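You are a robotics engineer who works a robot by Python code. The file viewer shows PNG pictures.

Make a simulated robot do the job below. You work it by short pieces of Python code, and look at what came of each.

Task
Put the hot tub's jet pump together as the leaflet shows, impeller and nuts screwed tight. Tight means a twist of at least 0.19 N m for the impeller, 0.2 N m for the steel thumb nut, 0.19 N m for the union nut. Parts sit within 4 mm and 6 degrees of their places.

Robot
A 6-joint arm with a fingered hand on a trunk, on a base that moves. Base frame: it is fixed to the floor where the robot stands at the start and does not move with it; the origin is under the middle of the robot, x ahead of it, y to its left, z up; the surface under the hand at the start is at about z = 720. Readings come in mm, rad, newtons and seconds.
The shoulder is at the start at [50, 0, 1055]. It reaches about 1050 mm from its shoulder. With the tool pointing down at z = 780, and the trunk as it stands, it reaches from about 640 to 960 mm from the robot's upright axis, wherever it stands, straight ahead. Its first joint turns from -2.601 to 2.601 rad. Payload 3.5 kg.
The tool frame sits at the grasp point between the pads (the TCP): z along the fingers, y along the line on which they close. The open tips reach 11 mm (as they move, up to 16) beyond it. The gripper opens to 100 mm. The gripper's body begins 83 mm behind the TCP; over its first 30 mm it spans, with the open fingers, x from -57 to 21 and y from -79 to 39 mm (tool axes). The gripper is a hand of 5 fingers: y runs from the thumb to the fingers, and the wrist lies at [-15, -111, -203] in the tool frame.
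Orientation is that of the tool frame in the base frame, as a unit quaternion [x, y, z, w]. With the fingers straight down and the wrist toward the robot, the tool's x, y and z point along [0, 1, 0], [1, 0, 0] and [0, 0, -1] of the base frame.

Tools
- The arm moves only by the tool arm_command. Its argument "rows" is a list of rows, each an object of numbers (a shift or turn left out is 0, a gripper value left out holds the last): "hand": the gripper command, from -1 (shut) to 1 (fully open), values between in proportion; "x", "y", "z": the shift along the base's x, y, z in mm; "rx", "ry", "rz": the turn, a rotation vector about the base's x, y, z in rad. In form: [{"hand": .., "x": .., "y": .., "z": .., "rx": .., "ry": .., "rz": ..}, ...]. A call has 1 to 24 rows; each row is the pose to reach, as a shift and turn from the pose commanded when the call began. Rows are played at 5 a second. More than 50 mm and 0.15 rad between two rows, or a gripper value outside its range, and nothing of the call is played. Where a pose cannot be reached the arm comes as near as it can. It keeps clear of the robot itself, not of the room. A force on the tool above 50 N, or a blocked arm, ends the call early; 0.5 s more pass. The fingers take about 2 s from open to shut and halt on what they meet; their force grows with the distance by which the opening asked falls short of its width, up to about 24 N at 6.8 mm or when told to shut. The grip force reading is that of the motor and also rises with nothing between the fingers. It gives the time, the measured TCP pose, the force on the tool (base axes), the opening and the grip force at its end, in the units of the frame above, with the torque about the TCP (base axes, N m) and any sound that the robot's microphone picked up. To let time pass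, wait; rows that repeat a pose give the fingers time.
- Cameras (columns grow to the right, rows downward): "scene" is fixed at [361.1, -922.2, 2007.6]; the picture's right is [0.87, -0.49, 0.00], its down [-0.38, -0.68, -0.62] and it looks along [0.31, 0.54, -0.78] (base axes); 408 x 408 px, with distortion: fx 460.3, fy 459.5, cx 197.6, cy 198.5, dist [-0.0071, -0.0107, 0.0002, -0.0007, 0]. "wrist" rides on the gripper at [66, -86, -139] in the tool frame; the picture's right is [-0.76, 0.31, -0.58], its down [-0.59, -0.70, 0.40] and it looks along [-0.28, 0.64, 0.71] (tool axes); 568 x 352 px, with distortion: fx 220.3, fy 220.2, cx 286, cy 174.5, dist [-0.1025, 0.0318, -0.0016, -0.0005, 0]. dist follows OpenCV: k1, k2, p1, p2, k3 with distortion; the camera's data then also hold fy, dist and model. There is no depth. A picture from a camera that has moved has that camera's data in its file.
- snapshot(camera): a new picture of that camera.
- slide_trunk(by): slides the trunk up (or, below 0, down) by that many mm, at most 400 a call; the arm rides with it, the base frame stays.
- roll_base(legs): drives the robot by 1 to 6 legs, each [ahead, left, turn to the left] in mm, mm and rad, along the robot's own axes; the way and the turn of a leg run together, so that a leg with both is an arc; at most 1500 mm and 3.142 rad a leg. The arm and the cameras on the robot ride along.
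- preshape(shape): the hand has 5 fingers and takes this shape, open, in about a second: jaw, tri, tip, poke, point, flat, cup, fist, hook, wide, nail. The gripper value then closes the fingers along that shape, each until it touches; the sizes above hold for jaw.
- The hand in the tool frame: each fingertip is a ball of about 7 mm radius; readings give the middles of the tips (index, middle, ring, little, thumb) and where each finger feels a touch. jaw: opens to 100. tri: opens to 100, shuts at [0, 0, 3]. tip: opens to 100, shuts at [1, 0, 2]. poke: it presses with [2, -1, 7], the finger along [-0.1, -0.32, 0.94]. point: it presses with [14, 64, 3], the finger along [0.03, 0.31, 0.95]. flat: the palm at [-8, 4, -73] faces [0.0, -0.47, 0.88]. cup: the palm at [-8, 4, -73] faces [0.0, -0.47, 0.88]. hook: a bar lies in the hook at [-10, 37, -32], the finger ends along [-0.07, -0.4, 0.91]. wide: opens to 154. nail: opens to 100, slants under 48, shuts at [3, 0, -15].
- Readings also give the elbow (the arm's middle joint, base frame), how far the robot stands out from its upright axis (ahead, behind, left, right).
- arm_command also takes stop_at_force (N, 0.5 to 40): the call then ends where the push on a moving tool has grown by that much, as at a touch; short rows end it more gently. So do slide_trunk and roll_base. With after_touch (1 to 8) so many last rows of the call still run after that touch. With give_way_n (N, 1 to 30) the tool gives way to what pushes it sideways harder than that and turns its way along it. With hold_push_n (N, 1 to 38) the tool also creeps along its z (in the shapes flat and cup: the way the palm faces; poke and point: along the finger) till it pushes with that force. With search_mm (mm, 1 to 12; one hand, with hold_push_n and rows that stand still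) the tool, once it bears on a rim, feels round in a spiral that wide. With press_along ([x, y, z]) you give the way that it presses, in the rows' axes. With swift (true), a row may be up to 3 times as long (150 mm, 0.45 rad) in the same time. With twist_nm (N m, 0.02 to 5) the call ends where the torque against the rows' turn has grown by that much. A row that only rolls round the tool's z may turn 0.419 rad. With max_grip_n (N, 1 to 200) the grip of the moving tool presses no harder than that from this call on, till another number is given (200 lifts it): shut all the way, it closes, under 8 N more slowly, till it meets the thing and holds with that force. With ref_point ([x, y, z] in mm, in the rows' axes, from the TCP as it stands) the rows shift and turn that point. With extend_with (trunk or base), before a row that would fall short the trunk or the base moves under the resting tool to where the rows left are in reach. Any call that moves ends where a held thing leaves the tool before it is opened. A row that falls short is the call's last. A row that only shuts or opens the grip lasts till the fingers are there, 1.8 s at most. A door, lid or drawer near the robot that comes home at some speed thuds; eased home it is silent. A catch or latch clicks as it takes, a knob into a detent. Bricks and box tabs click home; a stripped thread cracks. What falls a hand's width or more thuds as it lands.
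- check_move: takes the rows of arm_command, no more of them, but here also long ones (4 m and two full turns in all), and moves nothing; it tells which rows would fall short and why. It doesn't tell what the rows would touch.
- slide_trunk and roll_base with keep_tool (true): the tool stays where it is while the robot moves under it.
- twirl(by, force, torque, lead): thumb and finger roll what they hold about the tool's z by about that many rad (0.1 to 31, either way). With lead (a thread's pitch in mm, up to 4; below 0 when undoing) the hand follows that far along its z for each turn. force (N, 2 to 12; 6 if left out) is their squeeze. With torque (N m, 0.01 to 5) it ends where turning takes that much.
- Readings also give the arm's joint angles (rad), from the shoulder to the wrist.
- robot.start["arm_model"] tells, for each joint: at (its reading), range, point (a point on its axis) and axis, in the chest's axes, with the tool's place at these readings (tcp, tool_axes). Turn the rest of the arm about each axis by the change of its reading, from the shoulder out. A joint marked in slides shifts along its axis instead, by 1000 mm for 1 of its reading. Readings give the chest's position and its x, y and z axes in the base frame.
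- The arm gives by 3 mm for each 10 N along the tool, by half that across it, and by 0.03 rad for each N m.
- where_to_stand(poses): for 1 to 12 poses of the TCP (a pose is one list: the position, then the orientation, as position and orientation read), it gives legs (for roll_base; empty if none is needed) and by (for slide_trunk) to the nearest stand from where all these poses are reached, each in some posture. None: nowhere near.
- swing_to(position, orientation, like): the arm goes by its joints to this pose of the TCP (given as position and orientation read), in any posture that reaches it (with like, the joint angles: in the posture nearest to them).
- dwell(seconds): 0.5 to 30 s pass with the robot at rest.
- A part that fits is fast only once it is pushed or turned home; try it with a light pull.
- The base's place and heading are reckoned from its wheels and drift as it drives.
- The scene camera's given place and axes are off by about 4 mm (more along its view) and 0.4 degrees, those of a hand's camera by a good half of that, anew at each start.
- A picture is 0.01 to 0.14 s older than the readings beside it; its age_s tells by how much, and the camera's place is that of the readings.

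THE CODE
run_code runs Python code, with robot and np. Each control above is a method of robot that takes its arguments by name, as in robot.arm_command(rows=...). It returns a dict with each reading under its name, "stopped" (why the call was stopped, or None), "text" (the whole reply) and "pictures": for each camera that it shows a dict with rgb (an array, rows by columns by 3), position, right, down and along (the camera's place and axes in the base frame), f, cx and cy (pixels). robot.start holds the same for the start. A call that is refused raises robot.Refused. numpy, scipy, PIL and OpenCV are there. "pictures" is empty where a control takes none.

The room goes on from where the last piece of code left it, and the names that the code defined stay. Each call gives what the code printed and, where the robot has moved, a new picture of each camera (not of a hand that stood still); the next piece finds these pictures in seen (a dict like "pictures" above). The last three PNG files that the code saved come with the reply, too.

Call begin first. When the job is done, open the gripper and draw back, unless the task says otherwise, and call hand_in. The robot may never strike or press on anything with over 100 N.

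Request:
begin()

```text
The code runs in /workdir/runs/start0.
time: 0.0
position: [743.0, 15.8, 1102.4]
orientation: [0.707, 0.707, 0.0, 0.0]
ft_force: [0.1, -0.1, -0.5]
moment: [-0.01, -0.05, 0.03]
gripper_width: 99.9
grip_force: 0.0
shape: jaw
fingertips: [[6.4, 55.1, -0.5], [-10.9, 57.1, 3.7], [-27.7, 57.2, -0.7], [-42.6, 53.0, -20.4], [0.1, -59.0, 2.9]]
joint angles: [0.002, 1.977, 0.0, 0.154, 0.0, -1.332, -0.002]
elbow: [540.7, -0.2, 1265.9]
trunk travel left (down, up): [-550.0, 160.0]
robot x, y, heading: [-3.3, -0.5, 0.001]
stands out: [814.0, 310.0, 310.0, 310.0]
chest position: [0.6, 1.0, 1054.3]
chest axes: [[1.0, 0.0, -0.0008], [0.0, 1.0, -0.0007], [0.0008, 0.0007, 1.0]]
at 0 s; pictures: scene, wrist
```

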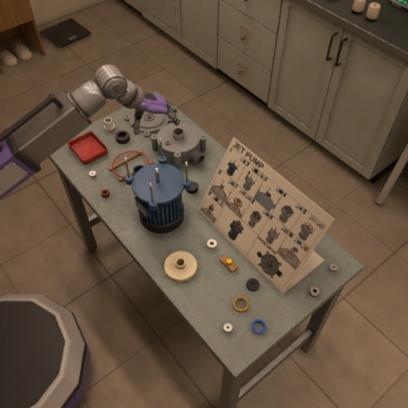

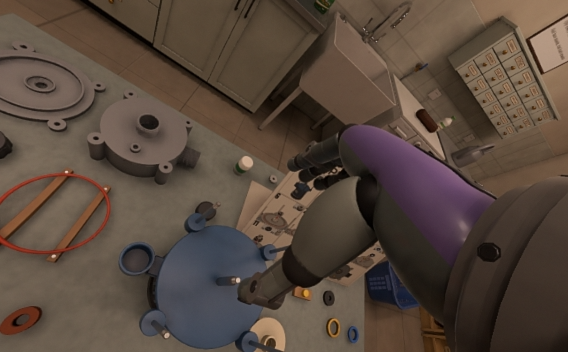

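```python
import cv2, json
from PIL import Image
s=robot.start
for k,v in s.items():
    if k not in('pictures','text'): print(k,v)
for c,p in s['pictures'].items():
    print(c,{k:v for k,v in p.items() if k!='rgb'})
im=s['pictures']['scene']['rgb']
Image.fromarray(im).resize((1224,1224),Image.LANCZOS).save('a.png')
Image.fromarray(s['pictures']['wrist']['rgb']).resize((1420,880),Image.LANCZOS).save('b.png')
```

```text
stopped None
time 0.0
position [743.0, 15.8, 1102.4]
orientation [0.707, 0.707, 0.0, 0.0]
ft_force [0.1, -0.1, -0.5]
moment [-0.01, -0.05, 0.03]
gripper_width 99.9
grip_force 0.0
shape jaw
fingertips [[6.4, 55.1, -0.5], [-10.9, 57.1, 3.7], [-27.7, 57.2, -0.7], [-42.6, 53.0, -20.4], [0.1, -59.0, 2.9]]
joint angles [0.002, 1.977, 0.0, 0.154, 0.0, -1.332, -0.002]
elbow [540.7, -0.2, 1265.9]
trunk travel left (down, up) [-550.0, 160.0]
robot x, y, heading [-3.3, -0.5, 0.001]
stands out [814.0, 310.0, 310.0, 310.0]
chest position [0.6, 1.0, 1054.3]
chest axes [[1.0, 0.0, -0.0008], [0.0, 1.0, -0.0007], [0.0008, 0.0007, 1.0]]
arm_model {'at': [0.00087, 1.97781, 0.0, 0.15307, 0.00052, -1.33204, -0.00087], 'range': [[-2.56563, 2.56563], [0.66323, 2.40855], [0.0, 0.0], [0.0, 0.33161], [-2.86234, 2.86234], [-2.00713, 2.00713], [-3.00197, 3.00197]], 'point': [[49.2, -0.6, -129.6], [49.1, -0.7, 0.4], [379.6, -1.1, 143.2], [538.5, -1.3, 211.8], [538.5, -1.3, 211.8], [630.3, -1.4, 251.5], [669.5, -1.4, 199.6]], 'axis': [[0.0008, 0.0007, -1.0], [-0.001, -1.0, -0.0007], [0.0, 0.0, 0.0], [0.918, -0.0011, 0.3967], [0.918, -0.0011, 0.3967], [-0.0007, -1.0, -0.0012], [0.6025, 0.0005, -0.7981]], 'slides': [False, False, False, True, False, False, False], 'tcp': [741.7, 13.7, 48.7], 'tool_axes': [[0.0, 1.0, 0.0006], [1.0, 0.0, 0.0009], [0.0009, 0.0006, -1.0]]}
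scene {'position': array([ 361.1, -922.2, 2007.6]), 'right': array([ 0.8715, -0.4905,  0.    ]), 'down': array([-0.3836, -0.6815, -0.6232]), 'along': array([ 0.3057,  0.5431, -0.7821]), 'f': 460.3, 'cx': 197.6, 'cy': 198.5, 'fy': 459.5, 'dist': array([-0.0071, -0.0107,  0.0002, -0.0007,  0.    ]), 'model': 'radial', 'age_s': 0.045}
wrist {'position': array([ 657.9,   81.3, 1240.4]), 'right': array([ 0.3074, -0.757 ,  0.5765]), 'down': array([-0.7033, -0.5888, -0.3983]), 'along': array([ 0.6409, -0.2831, -0.7135]), 'f': 220.3, 'cx': 286.0, 'cy': 174.5, 'fy': 220.2, 'dist': array([-0.1025,  0.0318, -0.0016, -0.0005,  0.    ]), 'model': 'radial', 'age_s': 0.032}
at 0 s; pictures: a.png, b.png
```

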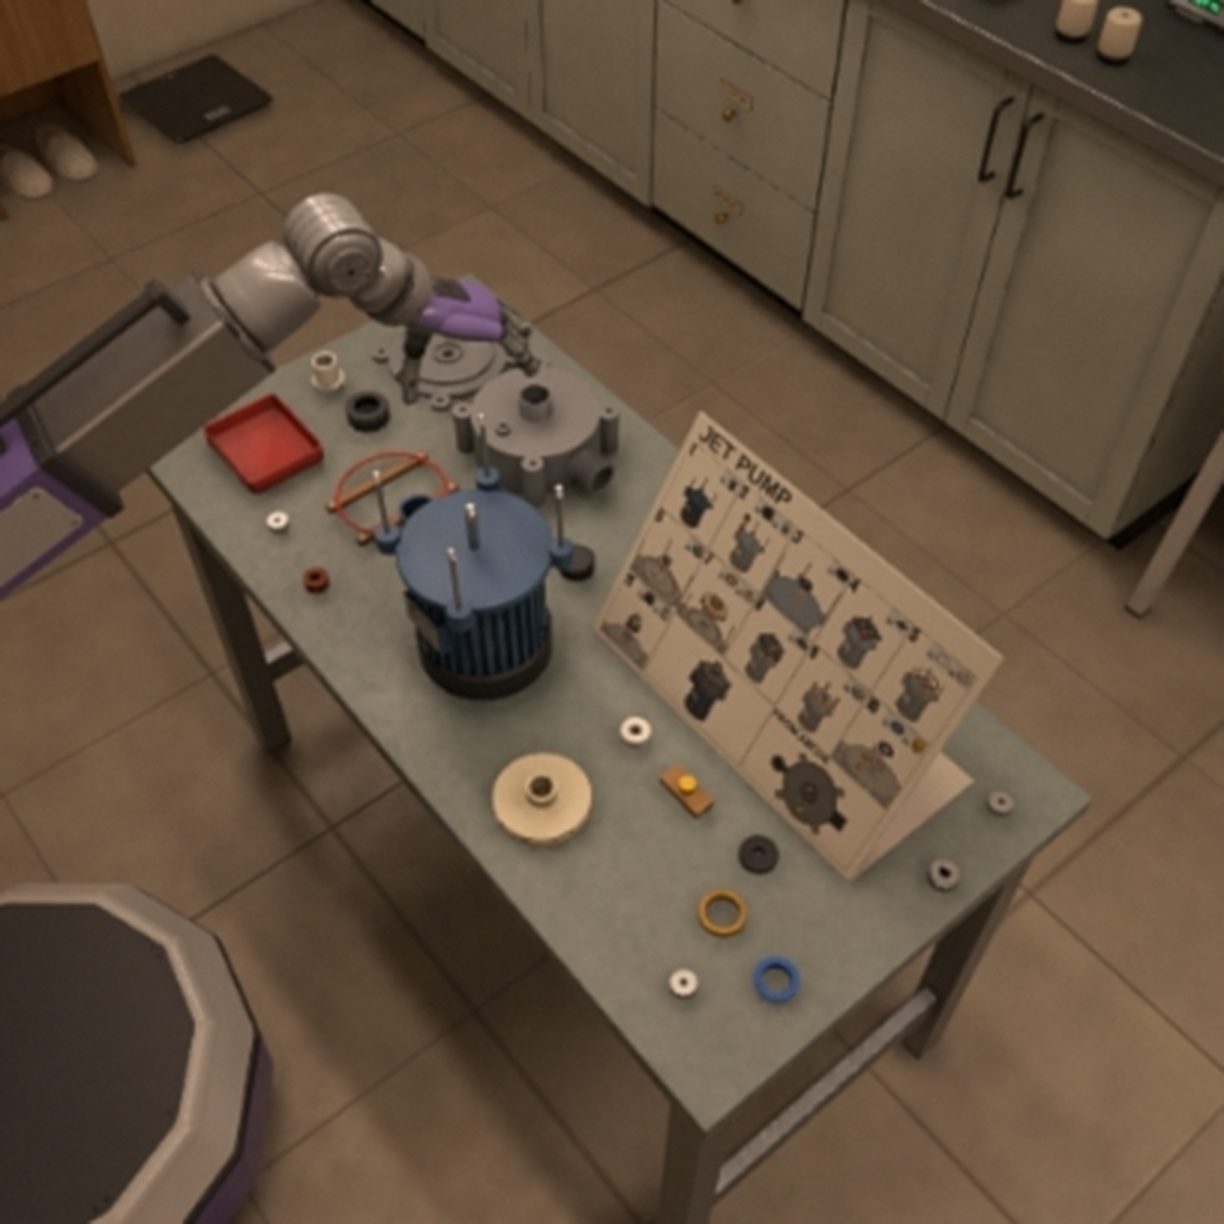

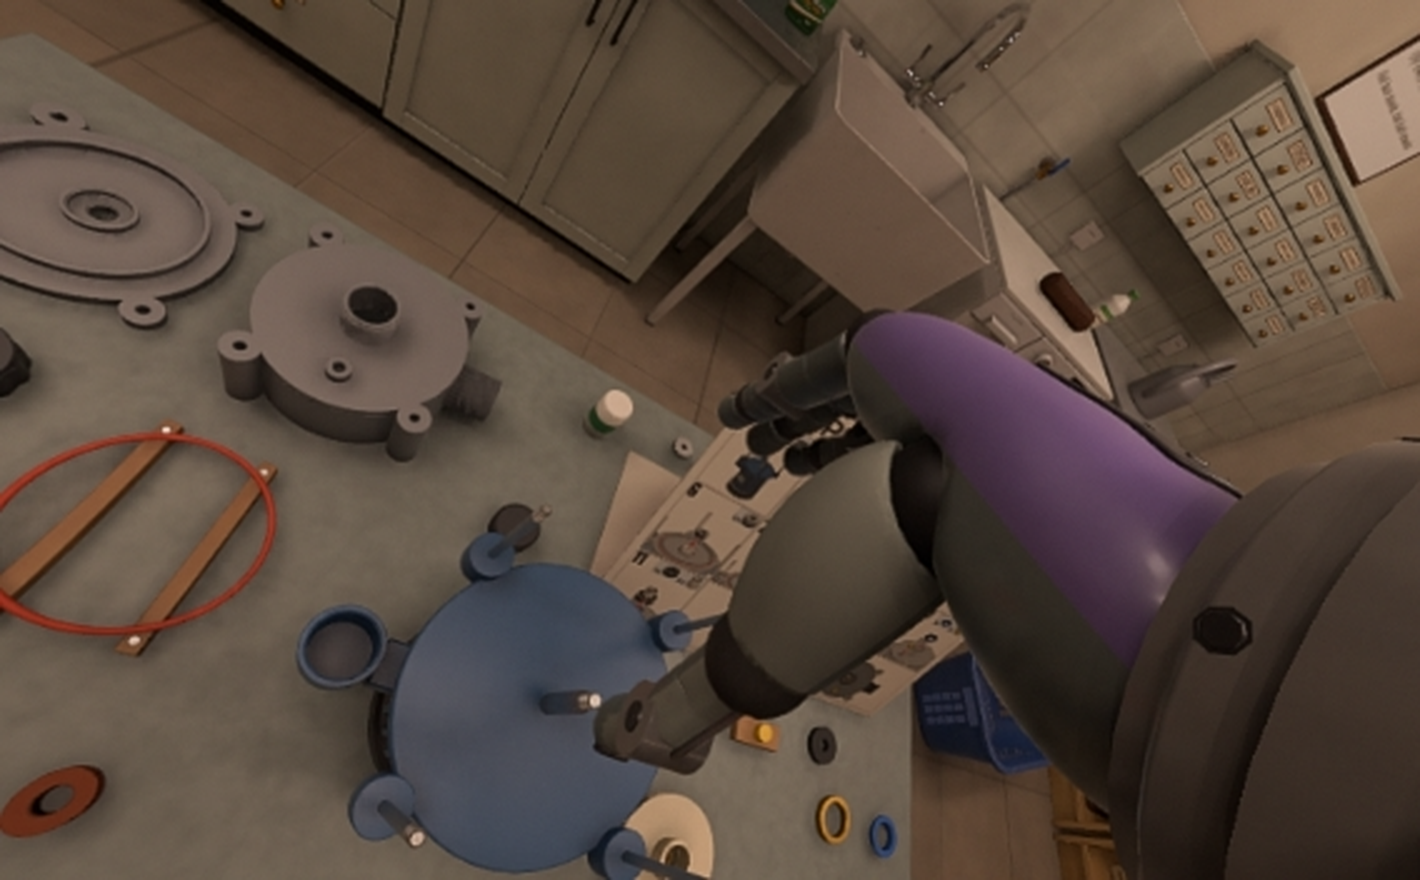

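```python
from scipy.spatial.transform import Rotation as Rot
np.set_printoptions(precision=2,suppress=True,linewidth=150)
def Kd(p): return np.array([[p['f'],0,p['cx']],[0,p['fy'],p['cy']],[0,0,1.]]), np.array(p['dist'],float)
def Rc(p):
    M=np.stack([p['right'],p['down'],p['along']],1).astype(float)
    u,_,vt=np.linalg.svd(M); return u@vt
def ray(p,uv):
    K,d=Kd(p)
    x=cv2.undistortPointsIter(np.array(uv,float).reshape(-1,1,2),K,d,None,None,(3,100,1e-9)).reshape(-1,2)
    v=np.c_[x,np.ones(len(x))]@Rc(p).T
    return v/np.linalg.norm(v,axis=1,keepdims=True)
def onz(p,uv,z):
    v=ray(p,uv); o=np.array(p['position'],float)
    r=o+v*((z-o[2])/v[:,2:3])
    return r[0] if np.ndim(uv)==1 else r
def proj(p,X):
    K,d=Kd(p); Y=(np.array(X,float).reshape(-1,3)-p['position'])@Rc(p)
    r=cv2.projectPoints(Y,np.zeros(3),np.zeros(3),K,d)[0].reshape(-1,2)
    return r[0] if np.ndim(X)==1 else r
def tri(obs):
    A=np.zeros((3,3));b=np.zeros(3)
    for p,uv in obs:
        v=ray(p,uv)[0];M=np.eye(3)-np.outer(v,v);A+=M;b+=M@np.array(p['position'])
    X=np.linalg.solve(A,b)
    return X,[np.round(proj(p,X)-uv,1).tolist() for p,uv in obs]
sc0=s['pictures']['scene']; w0=s['pictures']['wrist']
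pts={'tray':(264,443,730),'tail':(327,375,730),'unionnut':(367,410,735),'plate':(449,353,730),'housing':(535,400,790),'oring':(393,490,730),'wnut1':(277,521,730),'redring':(316,579,730),'motorbase':(485,650,730),'blackdisc':(577,561,730),'white2':(635,730,730),'impeller':(541,795,735),'yellow':(687,784,740),'black2':(758,853,728),'yring':(722,912,726),'bring':(776,980,726),'wnut3':(683,982,730),'nut4':(943,874,730),'nut5':(1001,801,730),'leafBL':(597,630,720),'leafBR':(850,878,720),'tblFR':(706,1127,720),'tblBR':(1089,798,720),'tblFL':(150,465,720)}
for k,(u,v,z) in pts.items(): print(k,onz(sc0,((u+.5)/3-.5,(v+.5)/3-.5),z))
print(tri([(sc0,(470/3,508/3)),(w0,(594/2.5,701/2.5))]))
print(tri([(sc0,(377/3,473/3)),(w0,(416/2.5,838/2.5))]))
print(tri([(sc0,(535/3,394/3)),(w0,(371/2.5,304/2.5))]))
```

```text
tray [612.57 397.56 730.  ]
tail [733.87 478.16 730.  ]
unionnut [752.27 383.49 735.  ]
plate [897.43 437.15 730.  ]
housing [928.91 239.07 790.  ]
oring [724.25 239.03 730.  ]
wnut1 [577.67 261.5  730.  ]
redring [584.32 151.19 730.  ]
motorbase [713.11 -42.28 730.  ]
blackdisc [869.72  22.82 730.  ]
white2 [ 807.79 -220.86  730.  ]
impeller [ 678.05 -245.33  735.  ]
yellow [ 817.83 -312.04  740.  ]
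black2 [ 842.65 -412.31  728.  ]
yring [ 775.23 -448.99  726.  ]
bring [ 782.25 -535.22  726.  ]
wnut3 [ 701.35 -493.87  730.  ]
nut4 [ 993.2  -525.91  730.  ]
nut5 [1100.35 -488.33  730.  ]
leafBL [843.02 -73.62 720.  ]
leafBR [ 912.07 -479.44  720.  ]
tblFR [ 649.39 -619.22  720.  ]
tblBR [1190.7  -528.45  720.  ]
tblFL [471.85 442.5  720.  ]
(array([718.98, -29.32, 955.2 ]), [[-0.0, 0.0], [0.0, -0.0]])
(array([643.02,  26.04, 995.28]), [[-0.6, 0.1], [1.7, -1.9]])
(array([932.29, 240.45, 797.49]), [[0.2, -0.3], [-0.3, 0.6]])
at 0 s; pictures: none, as the robot has not moved
```

```python
R0=np.array([[0,1,0],[1,0,0],[0,0,-1.]]).T
st=dict(robot.start)
def upd(r):
    global st
    st.update({k:v for k,v in r.items() if k!='pictures'}); return r
def cur(): return np.array(st['position'],float), Rot.from_quat(st['orientation']).as_matrix()
def rz(d): return Rot.from_euler('z',d,degrees=True).as_matrix()
def ry(d): return Rot.from_euler('y',d,degrees=True).as_matrix()
def rx(d): return Rot.from_euler('x',d,degrees=True).as_matrix()
def Q(R): return Rot.from_matrix(R).as_quat().tolist()
CP,CR=cur()   # commanded pose (tracked)
def brief(r=None):
    r=r or st
    P=np.array(r['position']);R=Rot.from_quat(r['orientation']).as_matrix()
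    e=Rot.from_matrix(R@R0.T).as_euler('ZYX',degrees=True)
    print('t',r['time'],'P',P,'ypr',e.round(1),'F',r['ft_force'],'M',r['moment'],'w',r['gripper_width'],'g',r['grip_force'],'stop',r.get('stopped'))
def mkrows(dP,dv,step=40,rstep=0.12,hand=None):
    n=max(1,int(np.ceil(max(np.linalg.norm(dP)/step,np.linalg.norm(dv)/rstep)-1e-6)))
    rows=[]
    for i in range(1,n+1):
        a=dP*i/n;b=dv*i/n
        row=dict(x=float(a[0]),y=float(a[1]),z=float(a[2]),rx=float(b[0]),ry=float(b[1]),rz=float(b[2]))
        if hand is not None: row['hand']=hand
        rows.append(row)
    return rows
def chk(P,R):
    P0,Rr=cur()
    dv=Rot.from_matrix(R@Rr.T).as_rotvec();dP=np.array(P)-P0
    rows=mkrows(dP,dv,step=max(40,np.linalg.norm(dP)/20),rstep=max(.12,np.linalg.norm(dv)/20))
    return robot.check_move(rows=rows)
Rt=rz(0)@ry(-35)@R0
camoff=np.array([66,-86,-139.])
print(Rt, np.array([760,-300,930])+Rt@camoff, np.array([760,-300,930])+Rt@[-15,-111,-203])
r=chk([760,-300,1100],Rt);print(r)
```

```text
[[ 0.    0.82  0.57]
 [ 1.    0.    0.  ]
 [ 0.    0.57 -0.82]] [ 609.83 -234.    994.53] [ 552.64 -315.   1032.62]
{'stopped': None, 'text': 'every row is in reach\nfingertips at the last pose, as now bent (base frame): [[805.0, -295.0, 1132.0], [809.0, -312.0, 1130.0], [806.0, -329.0, 1133.0], [791.0, -344.0, 1148.0], [714.0, -301.0, 1065.0]]', 'every row is in reach': '', 'fingertips at the last pose, as now bent (base frame)': [[805.0, -295.0, 1132.0], [809.0, -312.0, 1130.0], [806.0, -329.0, 1133.0], [791.0, -344.0, 1148.0], [714.0, -301.0, 1065.0]], 'pictures': {}}
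at 0 s; pictures: scene, wrist
```

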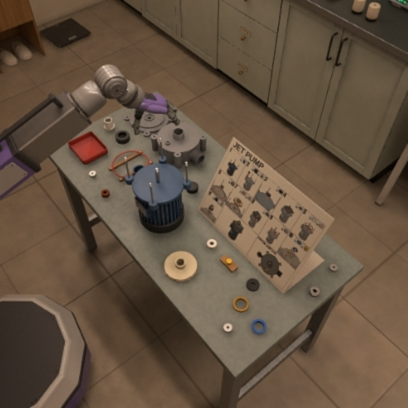

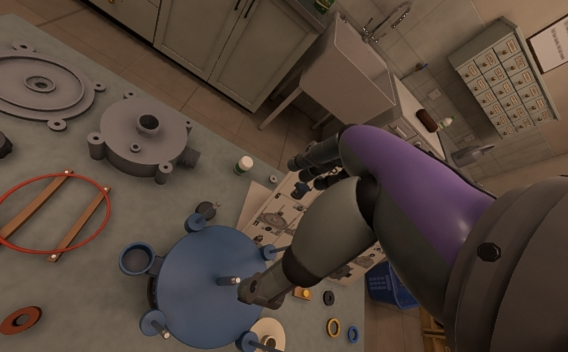

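```python
def S3(u,v): return ((u+.5)/3-.5,(v+.5)/3-.5)
BL=onz(sc0,S3(597,630),721);BR=onz(sc0,S3(850,878),721)
e=(BR-BL)/np.linalg.norm(BR-BL)
def onplane(p,uv,X0,n):
    v=ray(p,uv)[0];o=np.array(p['position']);return o+v*((X0-o)@n)/(v@n)
TL=onplane(sc0,S3(701,412),BL,e);TR=onplane(sc0,S3(1001,658),BR,e)
print(BL,BR,TL,TR,np.linalg.norm(BR-BL),np.linalg.norm(TL-BL))
def move(P=None,R=None,step=40,rstep=0.12,hand=None,quiet=False,**kw):
    P0,Rr=cur()
    P=P0 if P is None else np.array(P,float); R=Rr if R is None else R
    dv=Rot.from_matrix(R@Rr.T).as_rotvec();dP=P-P0
    rows=mkrows(dP,dv,step,rstep,hand)
    if len(rows)>24:
        f=22/len(rows)
        r=upd(robot.arm_command(rows=mkrows(dP*f,dv*f,step,rstep,hand),**kw))
        if r['stopped']: brief(r); return r
        return move(P,R,step,rstep,hand,quiet,**kw)
    r=upd(robot.arm_command(rows=rows,**kw))
    if not quiet or r['stopped']: brief(r)
    return r
def rel(d,**kw):
    d=np.array(d,float)
    n=max(1,int(np.ceil(np.linalg.norm(d)/kw.pop('step',40)-1e-6)));hand=kw.pop('hand',None);quiet=kw.pop('quiet',False)
    rows=[dict(x=d[0]*i/n,y=d[1]*i/n,z=d[2]*i/n) for i in range(1,n+1)]
    if hand is not None:
        for q in rows:q['hand']=hand
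    r=upd(robot.arm_command(rows=rows,**kw))
    if not quiet or r['stopped']: brief(r)
    return r
PIC={}
def snap(name=None,cam='wrist'):
    r=robot.snapshot(camera=cam);p=r['pictures'][cam]
    p['tcp']=cur()
    if name: PIC[name]=p
    return p
def save(p,fn,k=2.5,box=None,gain=1.25):
    im=p['rgb'] if isinstance(p,dict) else p
    if box: im=im[box[1]:box[3],box[0]:box[2]]
    im=cv2.resize(im,None,fx=k,fy=k,interpolation=cv2.INTER_CUBIC)
    Image.fromarray(np.clip(im*gain,0,255).astype(np.uint8)).save(fn)
def rect(p,O,ex,ey,W,H,s=3):
    a,b=np.meshgrid((np.arange(int(W*s))+.5)/s,(np.arange(int(H*s))+.5)/s)
    X=O+a[...,None]*ex+b[...,None]*ey
    Y=(X-p['position'])@Rc(p)
    z=np.maximum(Y[...,2],1e-3);x=Y[...,0]/z;y=Y[...,1]/z
    k1,k2,p1,p2,k3=p['dist'];r2=x*x+y*y;f=1+k1*r2+k2*r2*r2
    u=p['f']*(x*f+2*p1*x*y+p2*(r2+2*x*x))+p['cx'];v=p['fy']*(y*f+p1*(r2+2*y*y)+2*p2*x*y)+p['cy']
    u[Y[...,2]<1]=-99
    return cv2.remap(p['rgb'],u.astype(np.float32),v.astype(np.float32),cv2.INTER_CUBIC)
r=move([740,-300,1120],rz(0)@ry(-30)@R0)
print(r['text'])
p=snap('l0')
```

```text
[842.64 -74.28 721.  ] [ 911.64 -479.78  721.  ] [982.   -50.57 986.3 ] [1053.47 -455.65  980.36] 411.3267751793093 300.61159990473203
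t 2.5 P [ 739.7 -301.  1120.3] ypr [  0. -30.   0.] F [-0.6, -0.9, 0.0] M [0.01, 0.02, 0.0] w 99.9 g 0.0 stop None
time: 2.5
position: [739.7, -301.0, 1120.3]
orientation: [0.683, 0.683, 0.183, 0.183]
ft_force: [-0.6, -0.9, 0.0]
moment: [0.01, 0.02, 0.0]
gripper_width: 99.9
grip_force: 0.0
shape: jaw
fingertips: [[6.4, 55.1, -0.5], [-10.9, 57.1, 3.7], [-27.7, 57.2, -0.7], [-42.6, 53.0, -20.4], [0.1, -59.0, 2.9]]
joint angles: [0.572, 1.878, 0.0, 0.133, 0.689, -0.902, -0.719]
elbow: [458.8, -265.4, 1211.7]
joints allow a turn about the tool's z of: [2.967, -2.094]
trunk travel left (down, up): [-550.0, 160.0]
robot x, y, heading: [-3.3, -0.5, 0.001]
stands out: [801.0, 310.0, 310.0, 368.0]
chest position: [0.7, -1.3, 1055.1]
chest axes: [[1.0, -0.0001, -0.0007], [0.0001, 1.0, 0.0001], [0.0007, -0.0001, 1.0]]
at 3 s; pictures: scene, wrist
```

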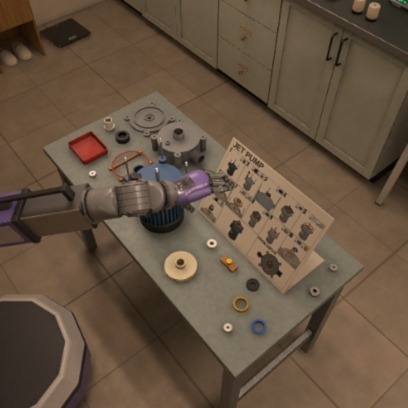

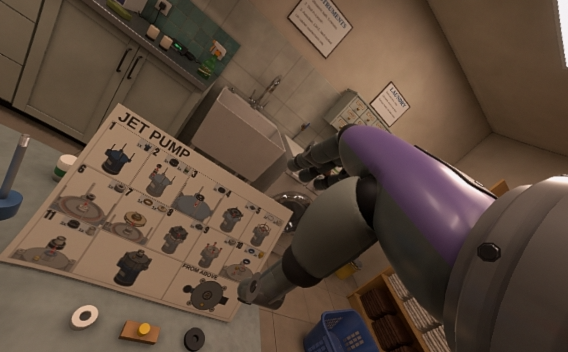

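```python
Lex=(BR-BL)/np.linalg.norm(BR-BL); Ley=((BL-TL)+(BR-TR))/2; Ley-=Lex*(Ley@Lex); Ley/=np.linalg.norm(Ley)
Ln=np.cross(Ley,Lex);print(Ln)
LO=BL-300*Ley
move([860,-300,1060],rz(0)@ry(-30)@R0)
move([880,-290,945],rz(0)@ry(-30)@R0)
p=snap('l1')
save(rect(p,LO-10*Lex-10*Ley,Lex,Ley,430,320,3.5),'a.png',1,gain=1.5)
```

```text
[-0.87 -0.15  0.48]
t 4.4 P [ 859.3 -299.3 1060.3] ypr [  0.  -29.9  -0.1] F [-0.2, 0.1, -0.5] M [0.04, 0.01, 0.0] w 99.9 g 0.0 stop None
t 5.5 P [ 882.9 -290.2  943.8] ypr [  0. -30.   0.] F [-0.5, 0.2, 0.2] M [0.02, 0.02, 0.01] w 99.9 g 0.1 stop None
at 6 s; pictures: scene, wrist, a.png
```

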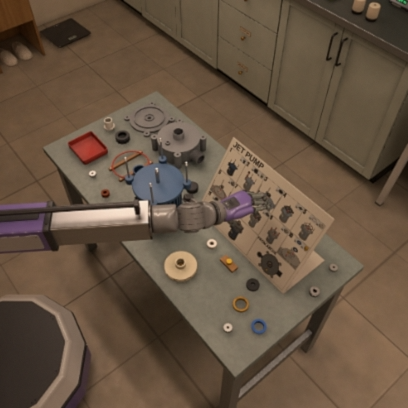

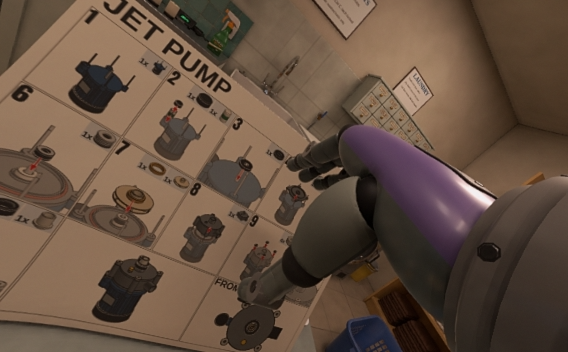

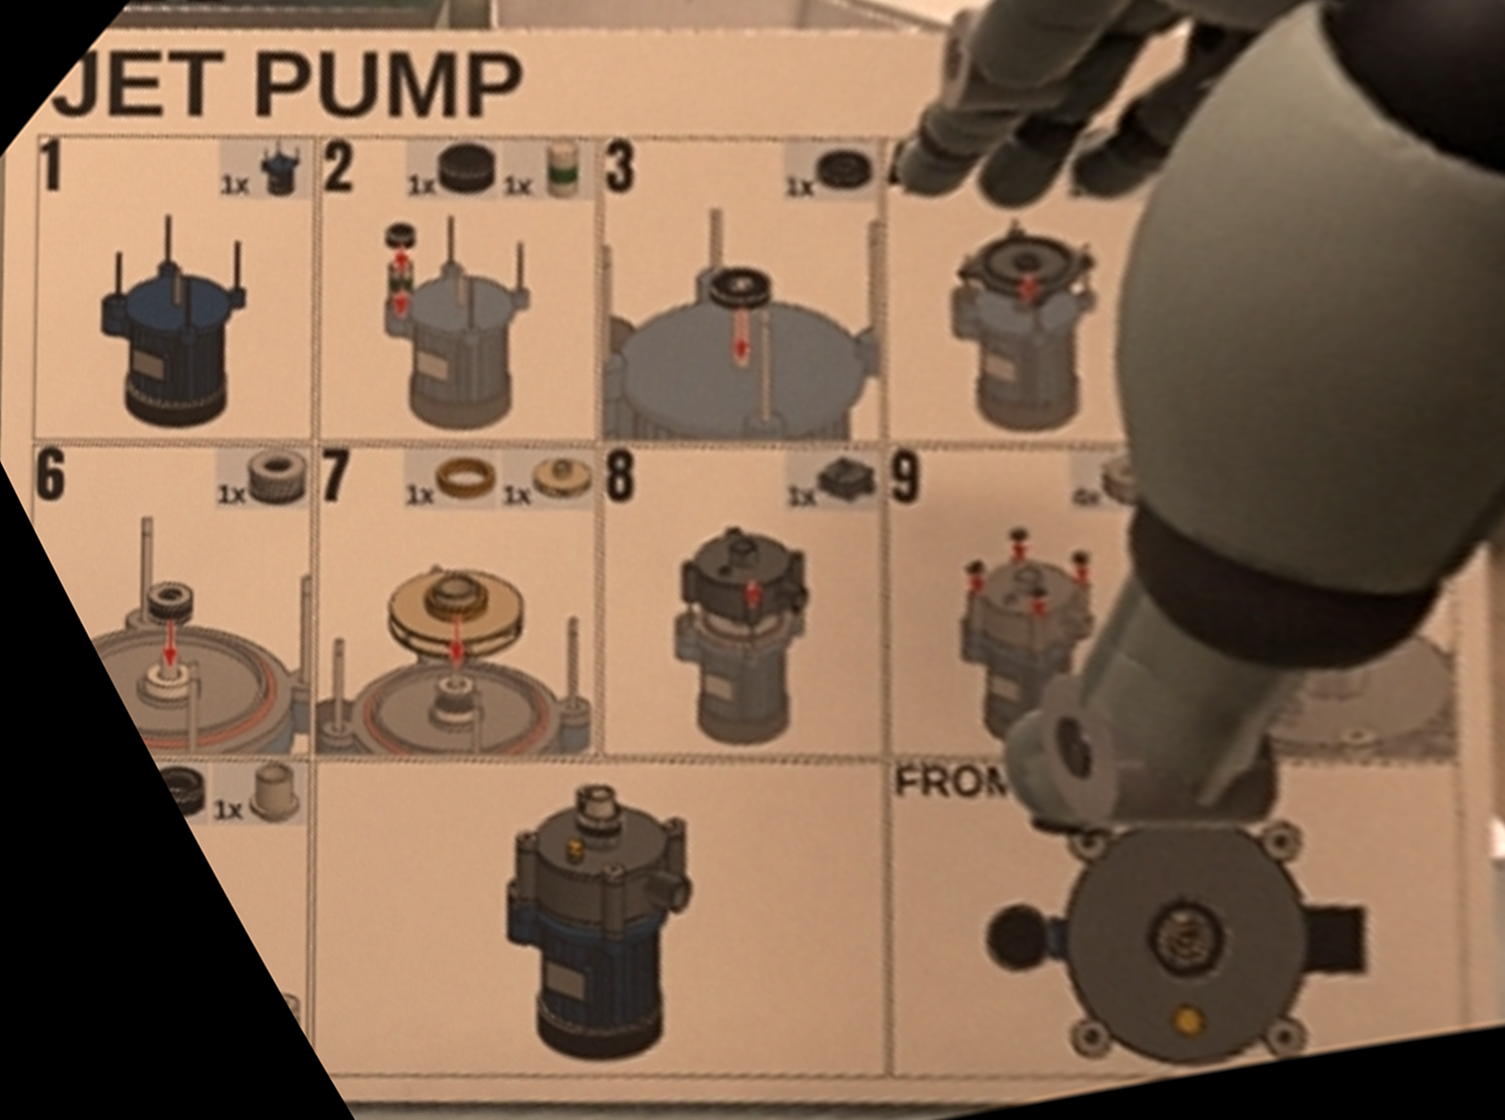

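```python
Pl=np.array([883,-290,944.])
move(Pl+Lex*130,rz(0)@ry(-30)@R0); p=snap('l2')
save(rect(p,LO+80*Lex+20*Ley,Lex,Ley,260,200,5.5),'a.png',1,gain=1.5)
move(Pl+Lex*250,rz(0)@ry(-30)@R0); p=snap('l3')
save(rect(p,LO+200*Lex+20*Ley,Lex,Ley,220,280,5),'b.png',1,gain=1.5)
save(rect(PIC['l1'],LO+0*Lex+20*Ley,Lex,Ley,260,200,5.5),'c.png',1,gain=1.5)
```

```text
t 6.8 P [ 902.4 -419.8  945. ] ypr [  0.2 -30.   -0. ] F [0.8, -0.2, 0.2] M [0.0, -0.05, -0.02] w 99.9 g 0.0 stop None
t 7.8 P [ 908.4 -465.3  944.6] ypr [  0. -30.   0.] F [-0.5, -0.4, 0.4] M [-0.02, 0.0, -0.01] w 99.9 g 0.2 stop None
at 8 s; pictures: scene, wrist, a.png, b.png, c.png
```

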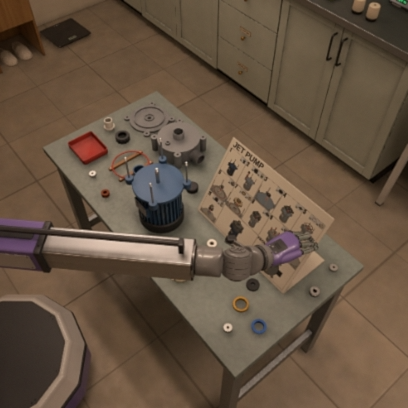

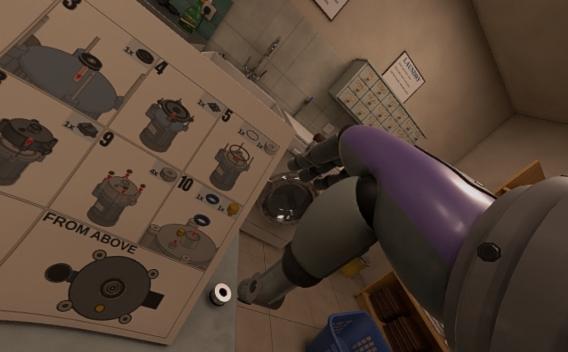

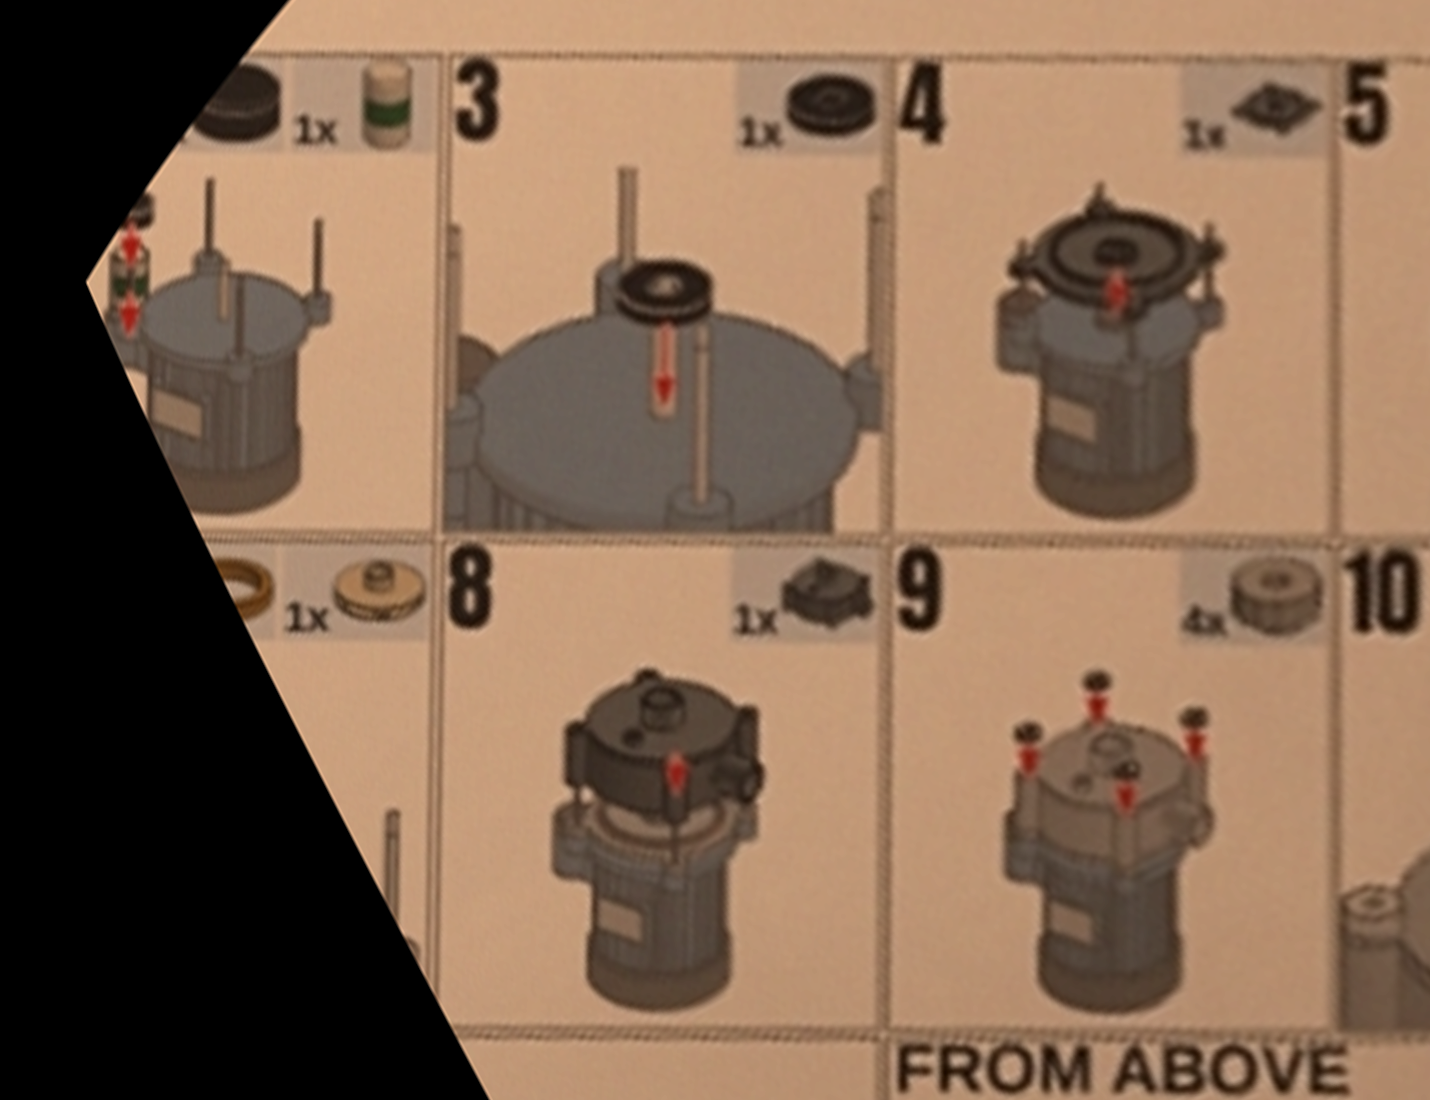

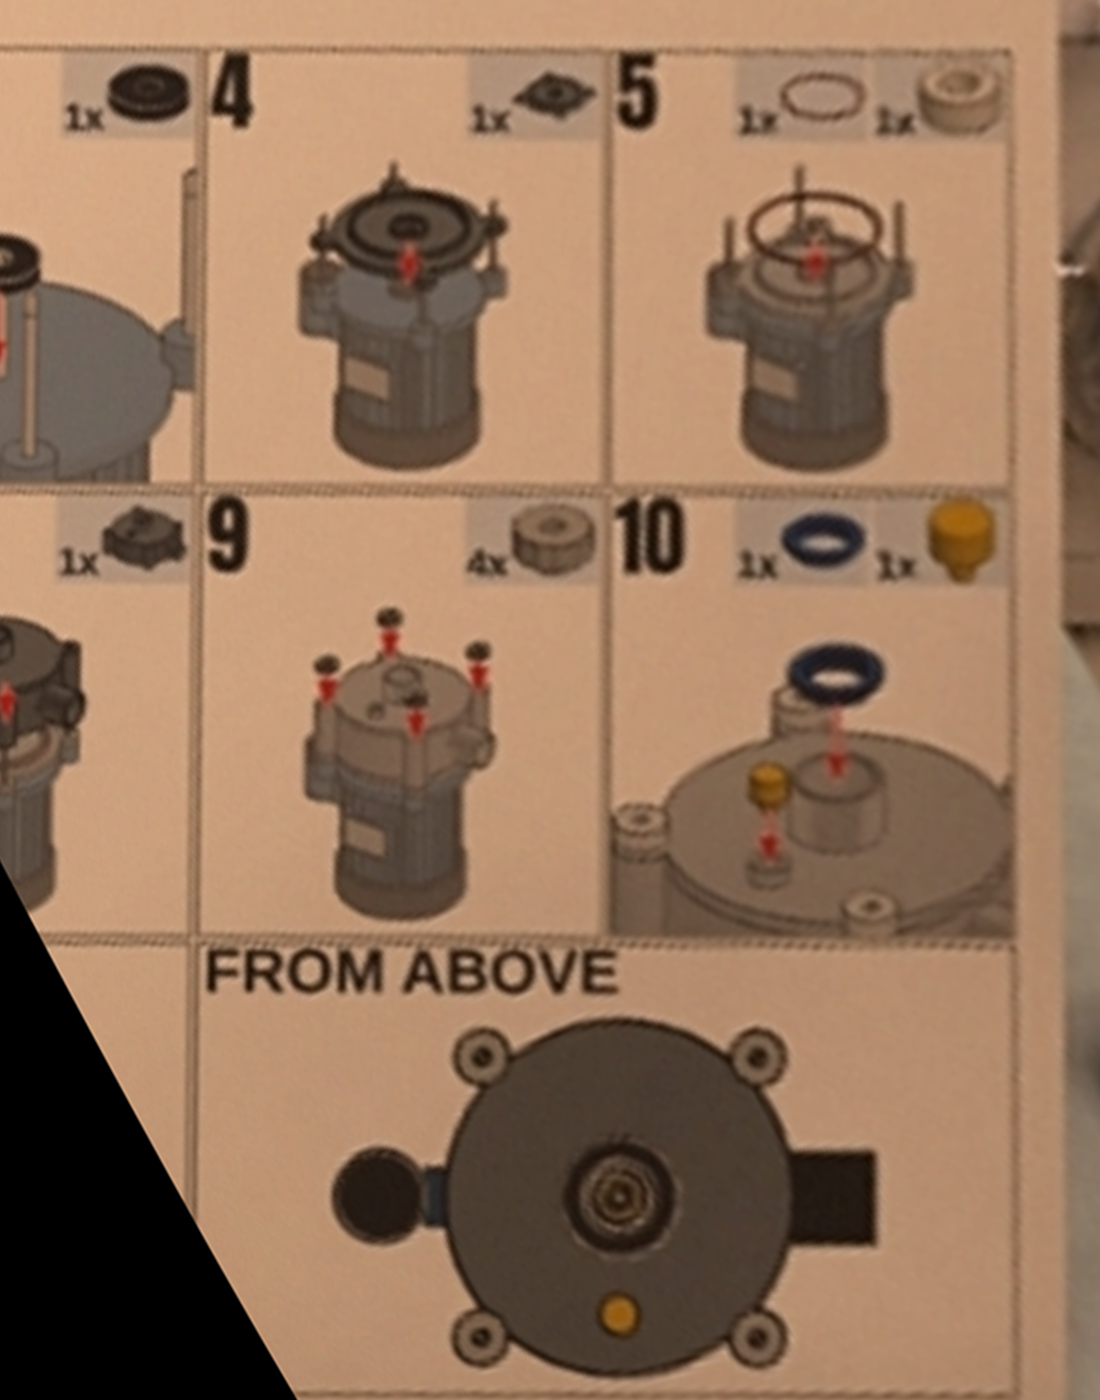

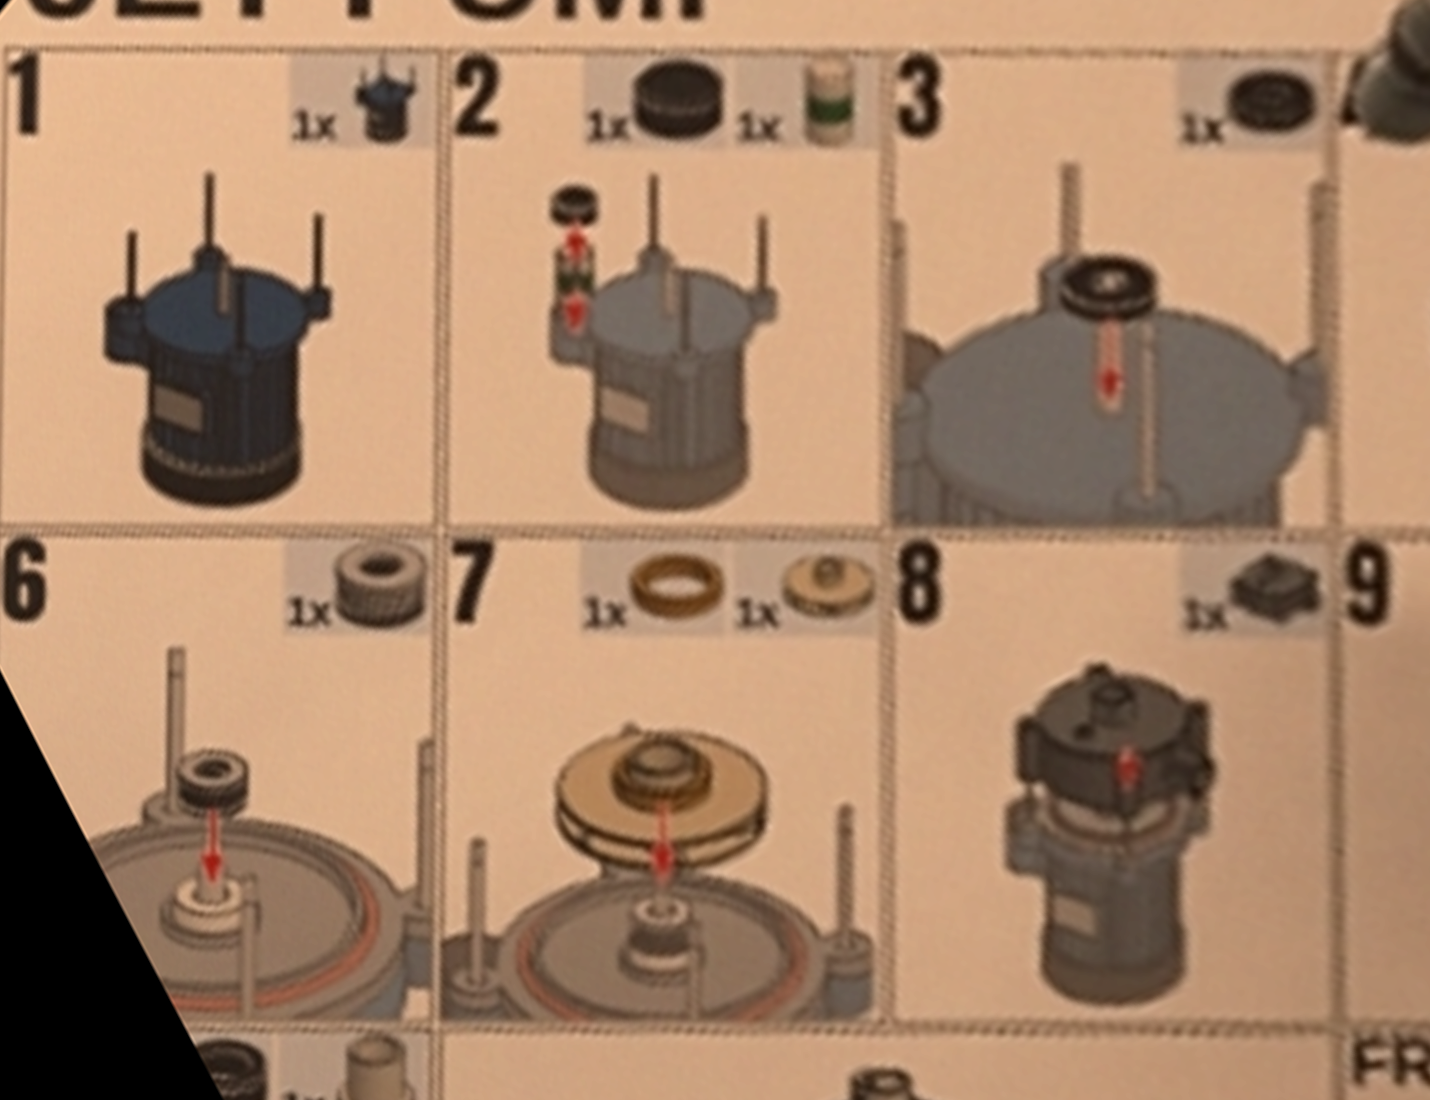

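```python
print(st['text'])
move([860,-290,945],rz(0)@ry(-30)@R0)
move([840,-290,900],rz(10)@ry(-20)@R0); p=snap('l4')
save(rect(p,LO+0*Lex+110*Ley,Lex,Ley,240,190,6),'a.png',1,gain=1.5)
```

```text
time: 7.8
position: [908.4, -465.3, 944.6]
orientation: [0.683, 0.683, 0.183, 0.183]
ft_force: [-0.5, -0.4, 0.4]
moment: [-0.02, 0.0, -0.01]
gripper_width: 99.9
grip_force: 0.2
shape: jaw
fingertips: [[6.4, 55.1, -0.5], [-10.9, 57.1, 3.7], [-27.7, 57.2, -0.7], [-43.1, 54.3, -20.0], [0.1, -59.0, 2.9]]
joint angles: [0.628, 1.585, 0.0, 0.337, 0.935, -0.74, -1.065]
elbow: [629.0, -420.5, 1067.2]
out of reach, approached as far as the arm can: row 2 (row 2: joint 3 at its end (1 is at the shoulder); short by 33.0 mm and 0.0 rad)
joints allow a turn about the tool's z of: [1.396, 0.0]
trunk travel left (down, up): [-550.0, 160.0]
robot x, y, heading: [-3.3, -0.5, 0.001]
stands out: [971.0, 310.0, 310.0, 531.0]
chest position: [1.1, -1.7, 1055.1]
chest axes: [[1.0, 0.0, -0.0011], [0.0, 1.0, 0.0005], [0.0011, -0.0005, 1.0]]
t 9.1 P [ 860.  -289.3  944.6] ypr [  0.  -30.2  -0.2] F [-0.7, -0.5, -0.2] M [0.02, 0.03, -0.03] w 99.9 g 0.0 stop None
t 10.1 P [ 842.6 -289.7  900.7] ypr [  9.8 -20.1  -0.1] F [0.2, -0.6, -0.2] M [0.0, -0.01, 0.01] w 99.9 g 0.1 stop None
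at 10 s; pictures: scene, wrist, a.png
```

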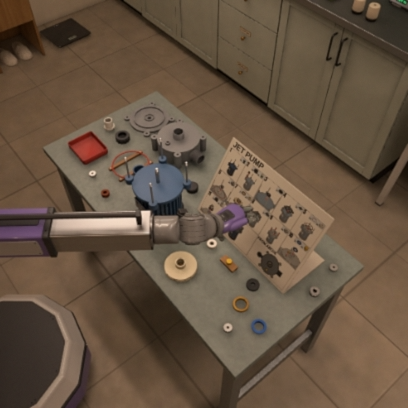

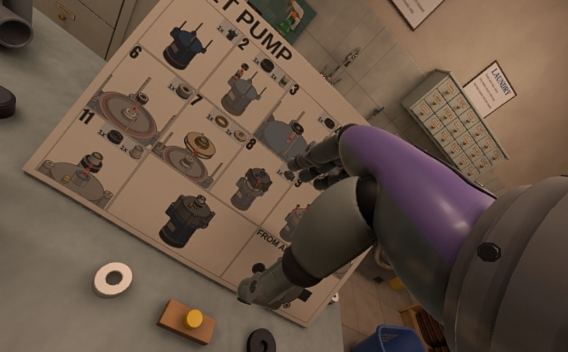

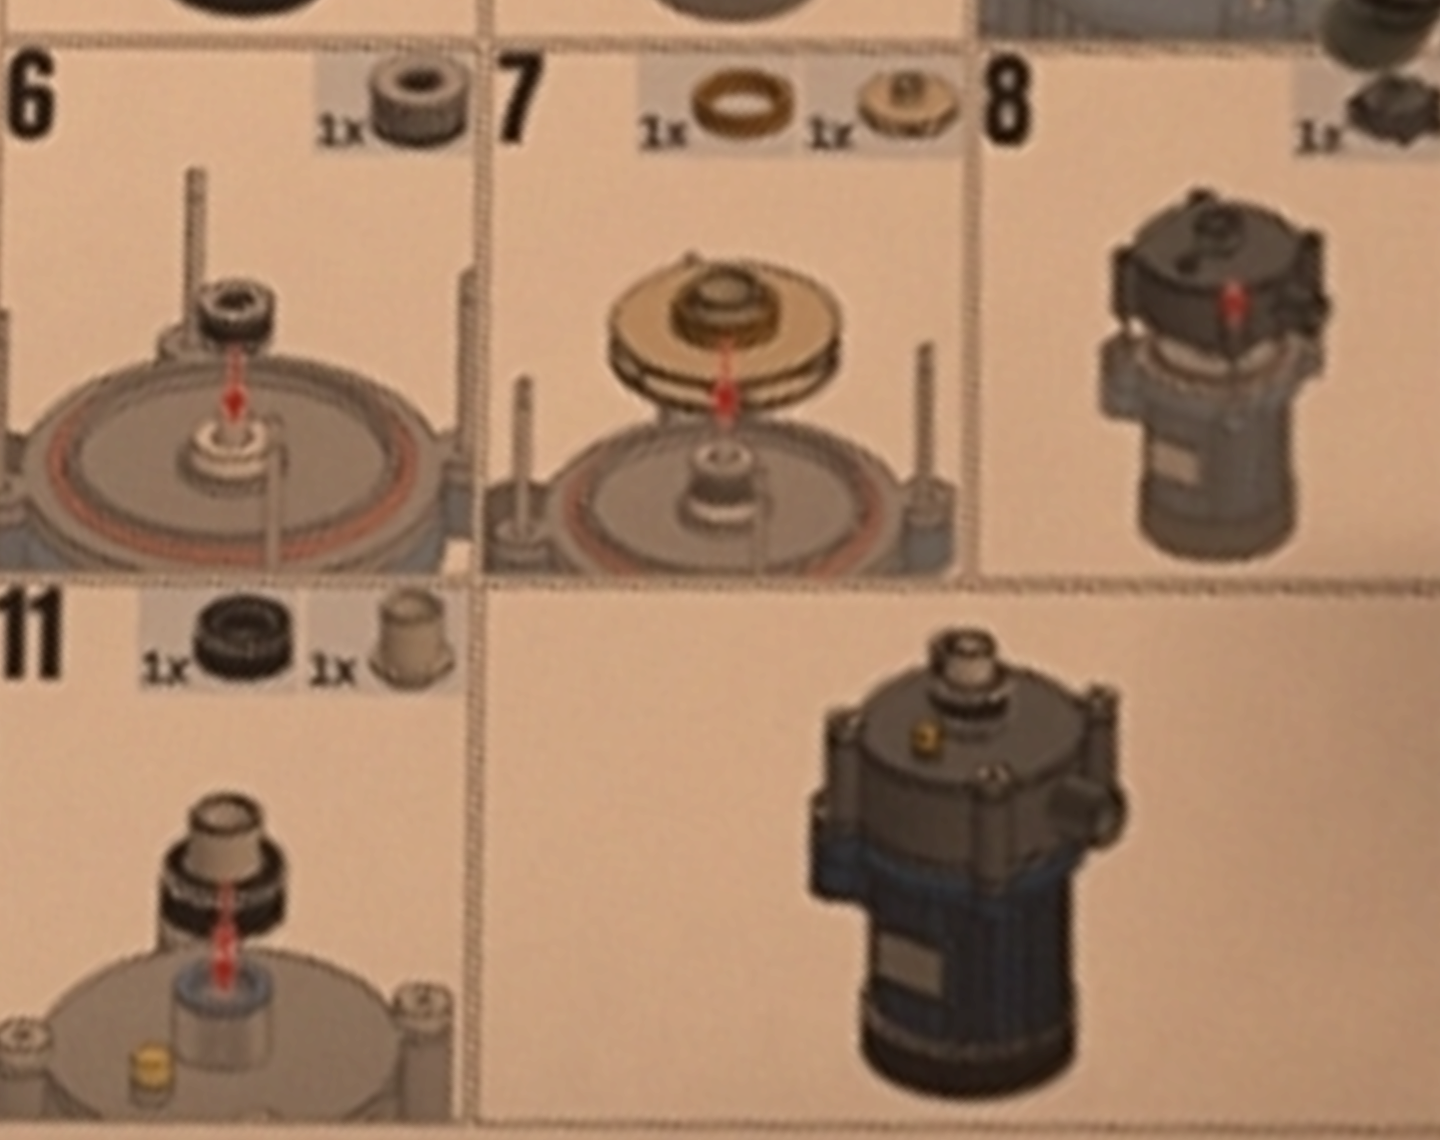

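```python
import time
STD=('time','position','orientation','ft_force','moment','gripper_width','grip_force','shape','fingertips','joint angles','elbow','joints allow','trunk travel','robot x, y','stands out','chest ')
def extra(r):
    L=[l for l in r['text'].split('\n') if not l.startswith(STD) or l.startswith('fingertips t')]
    return ' | '.join(L)
def brief(r=None):
    r=r or st
    P=np.array(r['position']);R=Rot.from_quat(r['orientation']).as_matrix()
    e=Rot.from_matrix(R@R0.T).as_euler('ZYX',degrees=True)
    print('t',r['time'],'P',P,'ypr',e.round(1),'F',r['ft_force'],'M',r['moment'],'w',r['gripper_width'],'g',r['grip_force'],extra(r))
def D(yaw=0,pitch=0,roll=0): return rz(yaw)@ry(pitch)@rx(roll)@R0
move([790,-320,900],D(0))
p=snap('r1');print(p['position'],p['right'],p['tcp'])
move([780,-470,860],D(-20)); snap('r2')
move([740,-400,850],D(-50)); snap('r3')
move([700,-330,870],D(-30)); snap('r4')
def mont(names,fn,k=1.3,gain=1.3,cols=2):
    ims=[cv2.resize(PIC[n]['rgb'],None,fx=k,fy=k,interpolation=cv2.INTER_CUBIC) for n in names]
    while len(ims)%cols: ims.append(ims[0]*0)
    M=np.vstack([np.hstack(ims[i:i+cols]) for i in range(0,len(ims),cols)])
    Image.fromarray(np.clip(M*gain,0,255).astype(np.uint8)).save(fn)
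mont(['r1','r2','r3','r4'],'a.png')
```

```text
t 11.5 P [ 788.1 -320.1  899.2] ypr [ 0.1 -0.   0.2] F [0.2, 0.7, -0.4] M [0.01, 0.01, 0.01] w 100.0 g 0.2 
[ 701.5 -255.9 1038.3] [ 0.31 -0.76  0.57] (array([ 788.1, -320.1,  899.2]), array([[-0.,  1., -0.],
       [ 1.,  0.,  0.],
       [ 0.,  0., -1.]]))
t 12.8 P [ 780.  -471.   859.9] ypr [-19.8   0.1   0.2] F [0.6, -0.2, -0.4] M [-0.01, -0.02, -0.02] w 100.0 g 0.0 
t 14.3 P [ 740.7 -400.8  849. ] ypr [-50.5  -0.2  -0.2] F [0.1, -0.8, 1.1] M [-0.01, -0.02, 0.02] w 100.0 g 0.0 
t 15.4 P [ 699.2 -330.   871.6] ypr [-29.8   0.1  -0.1] F [0.2, 0.1, 0.2] M [-0.05, 0.0, 0.01] w 100.0 g 0.0
at 15 s; pictures: scene, wrist, a.png
```

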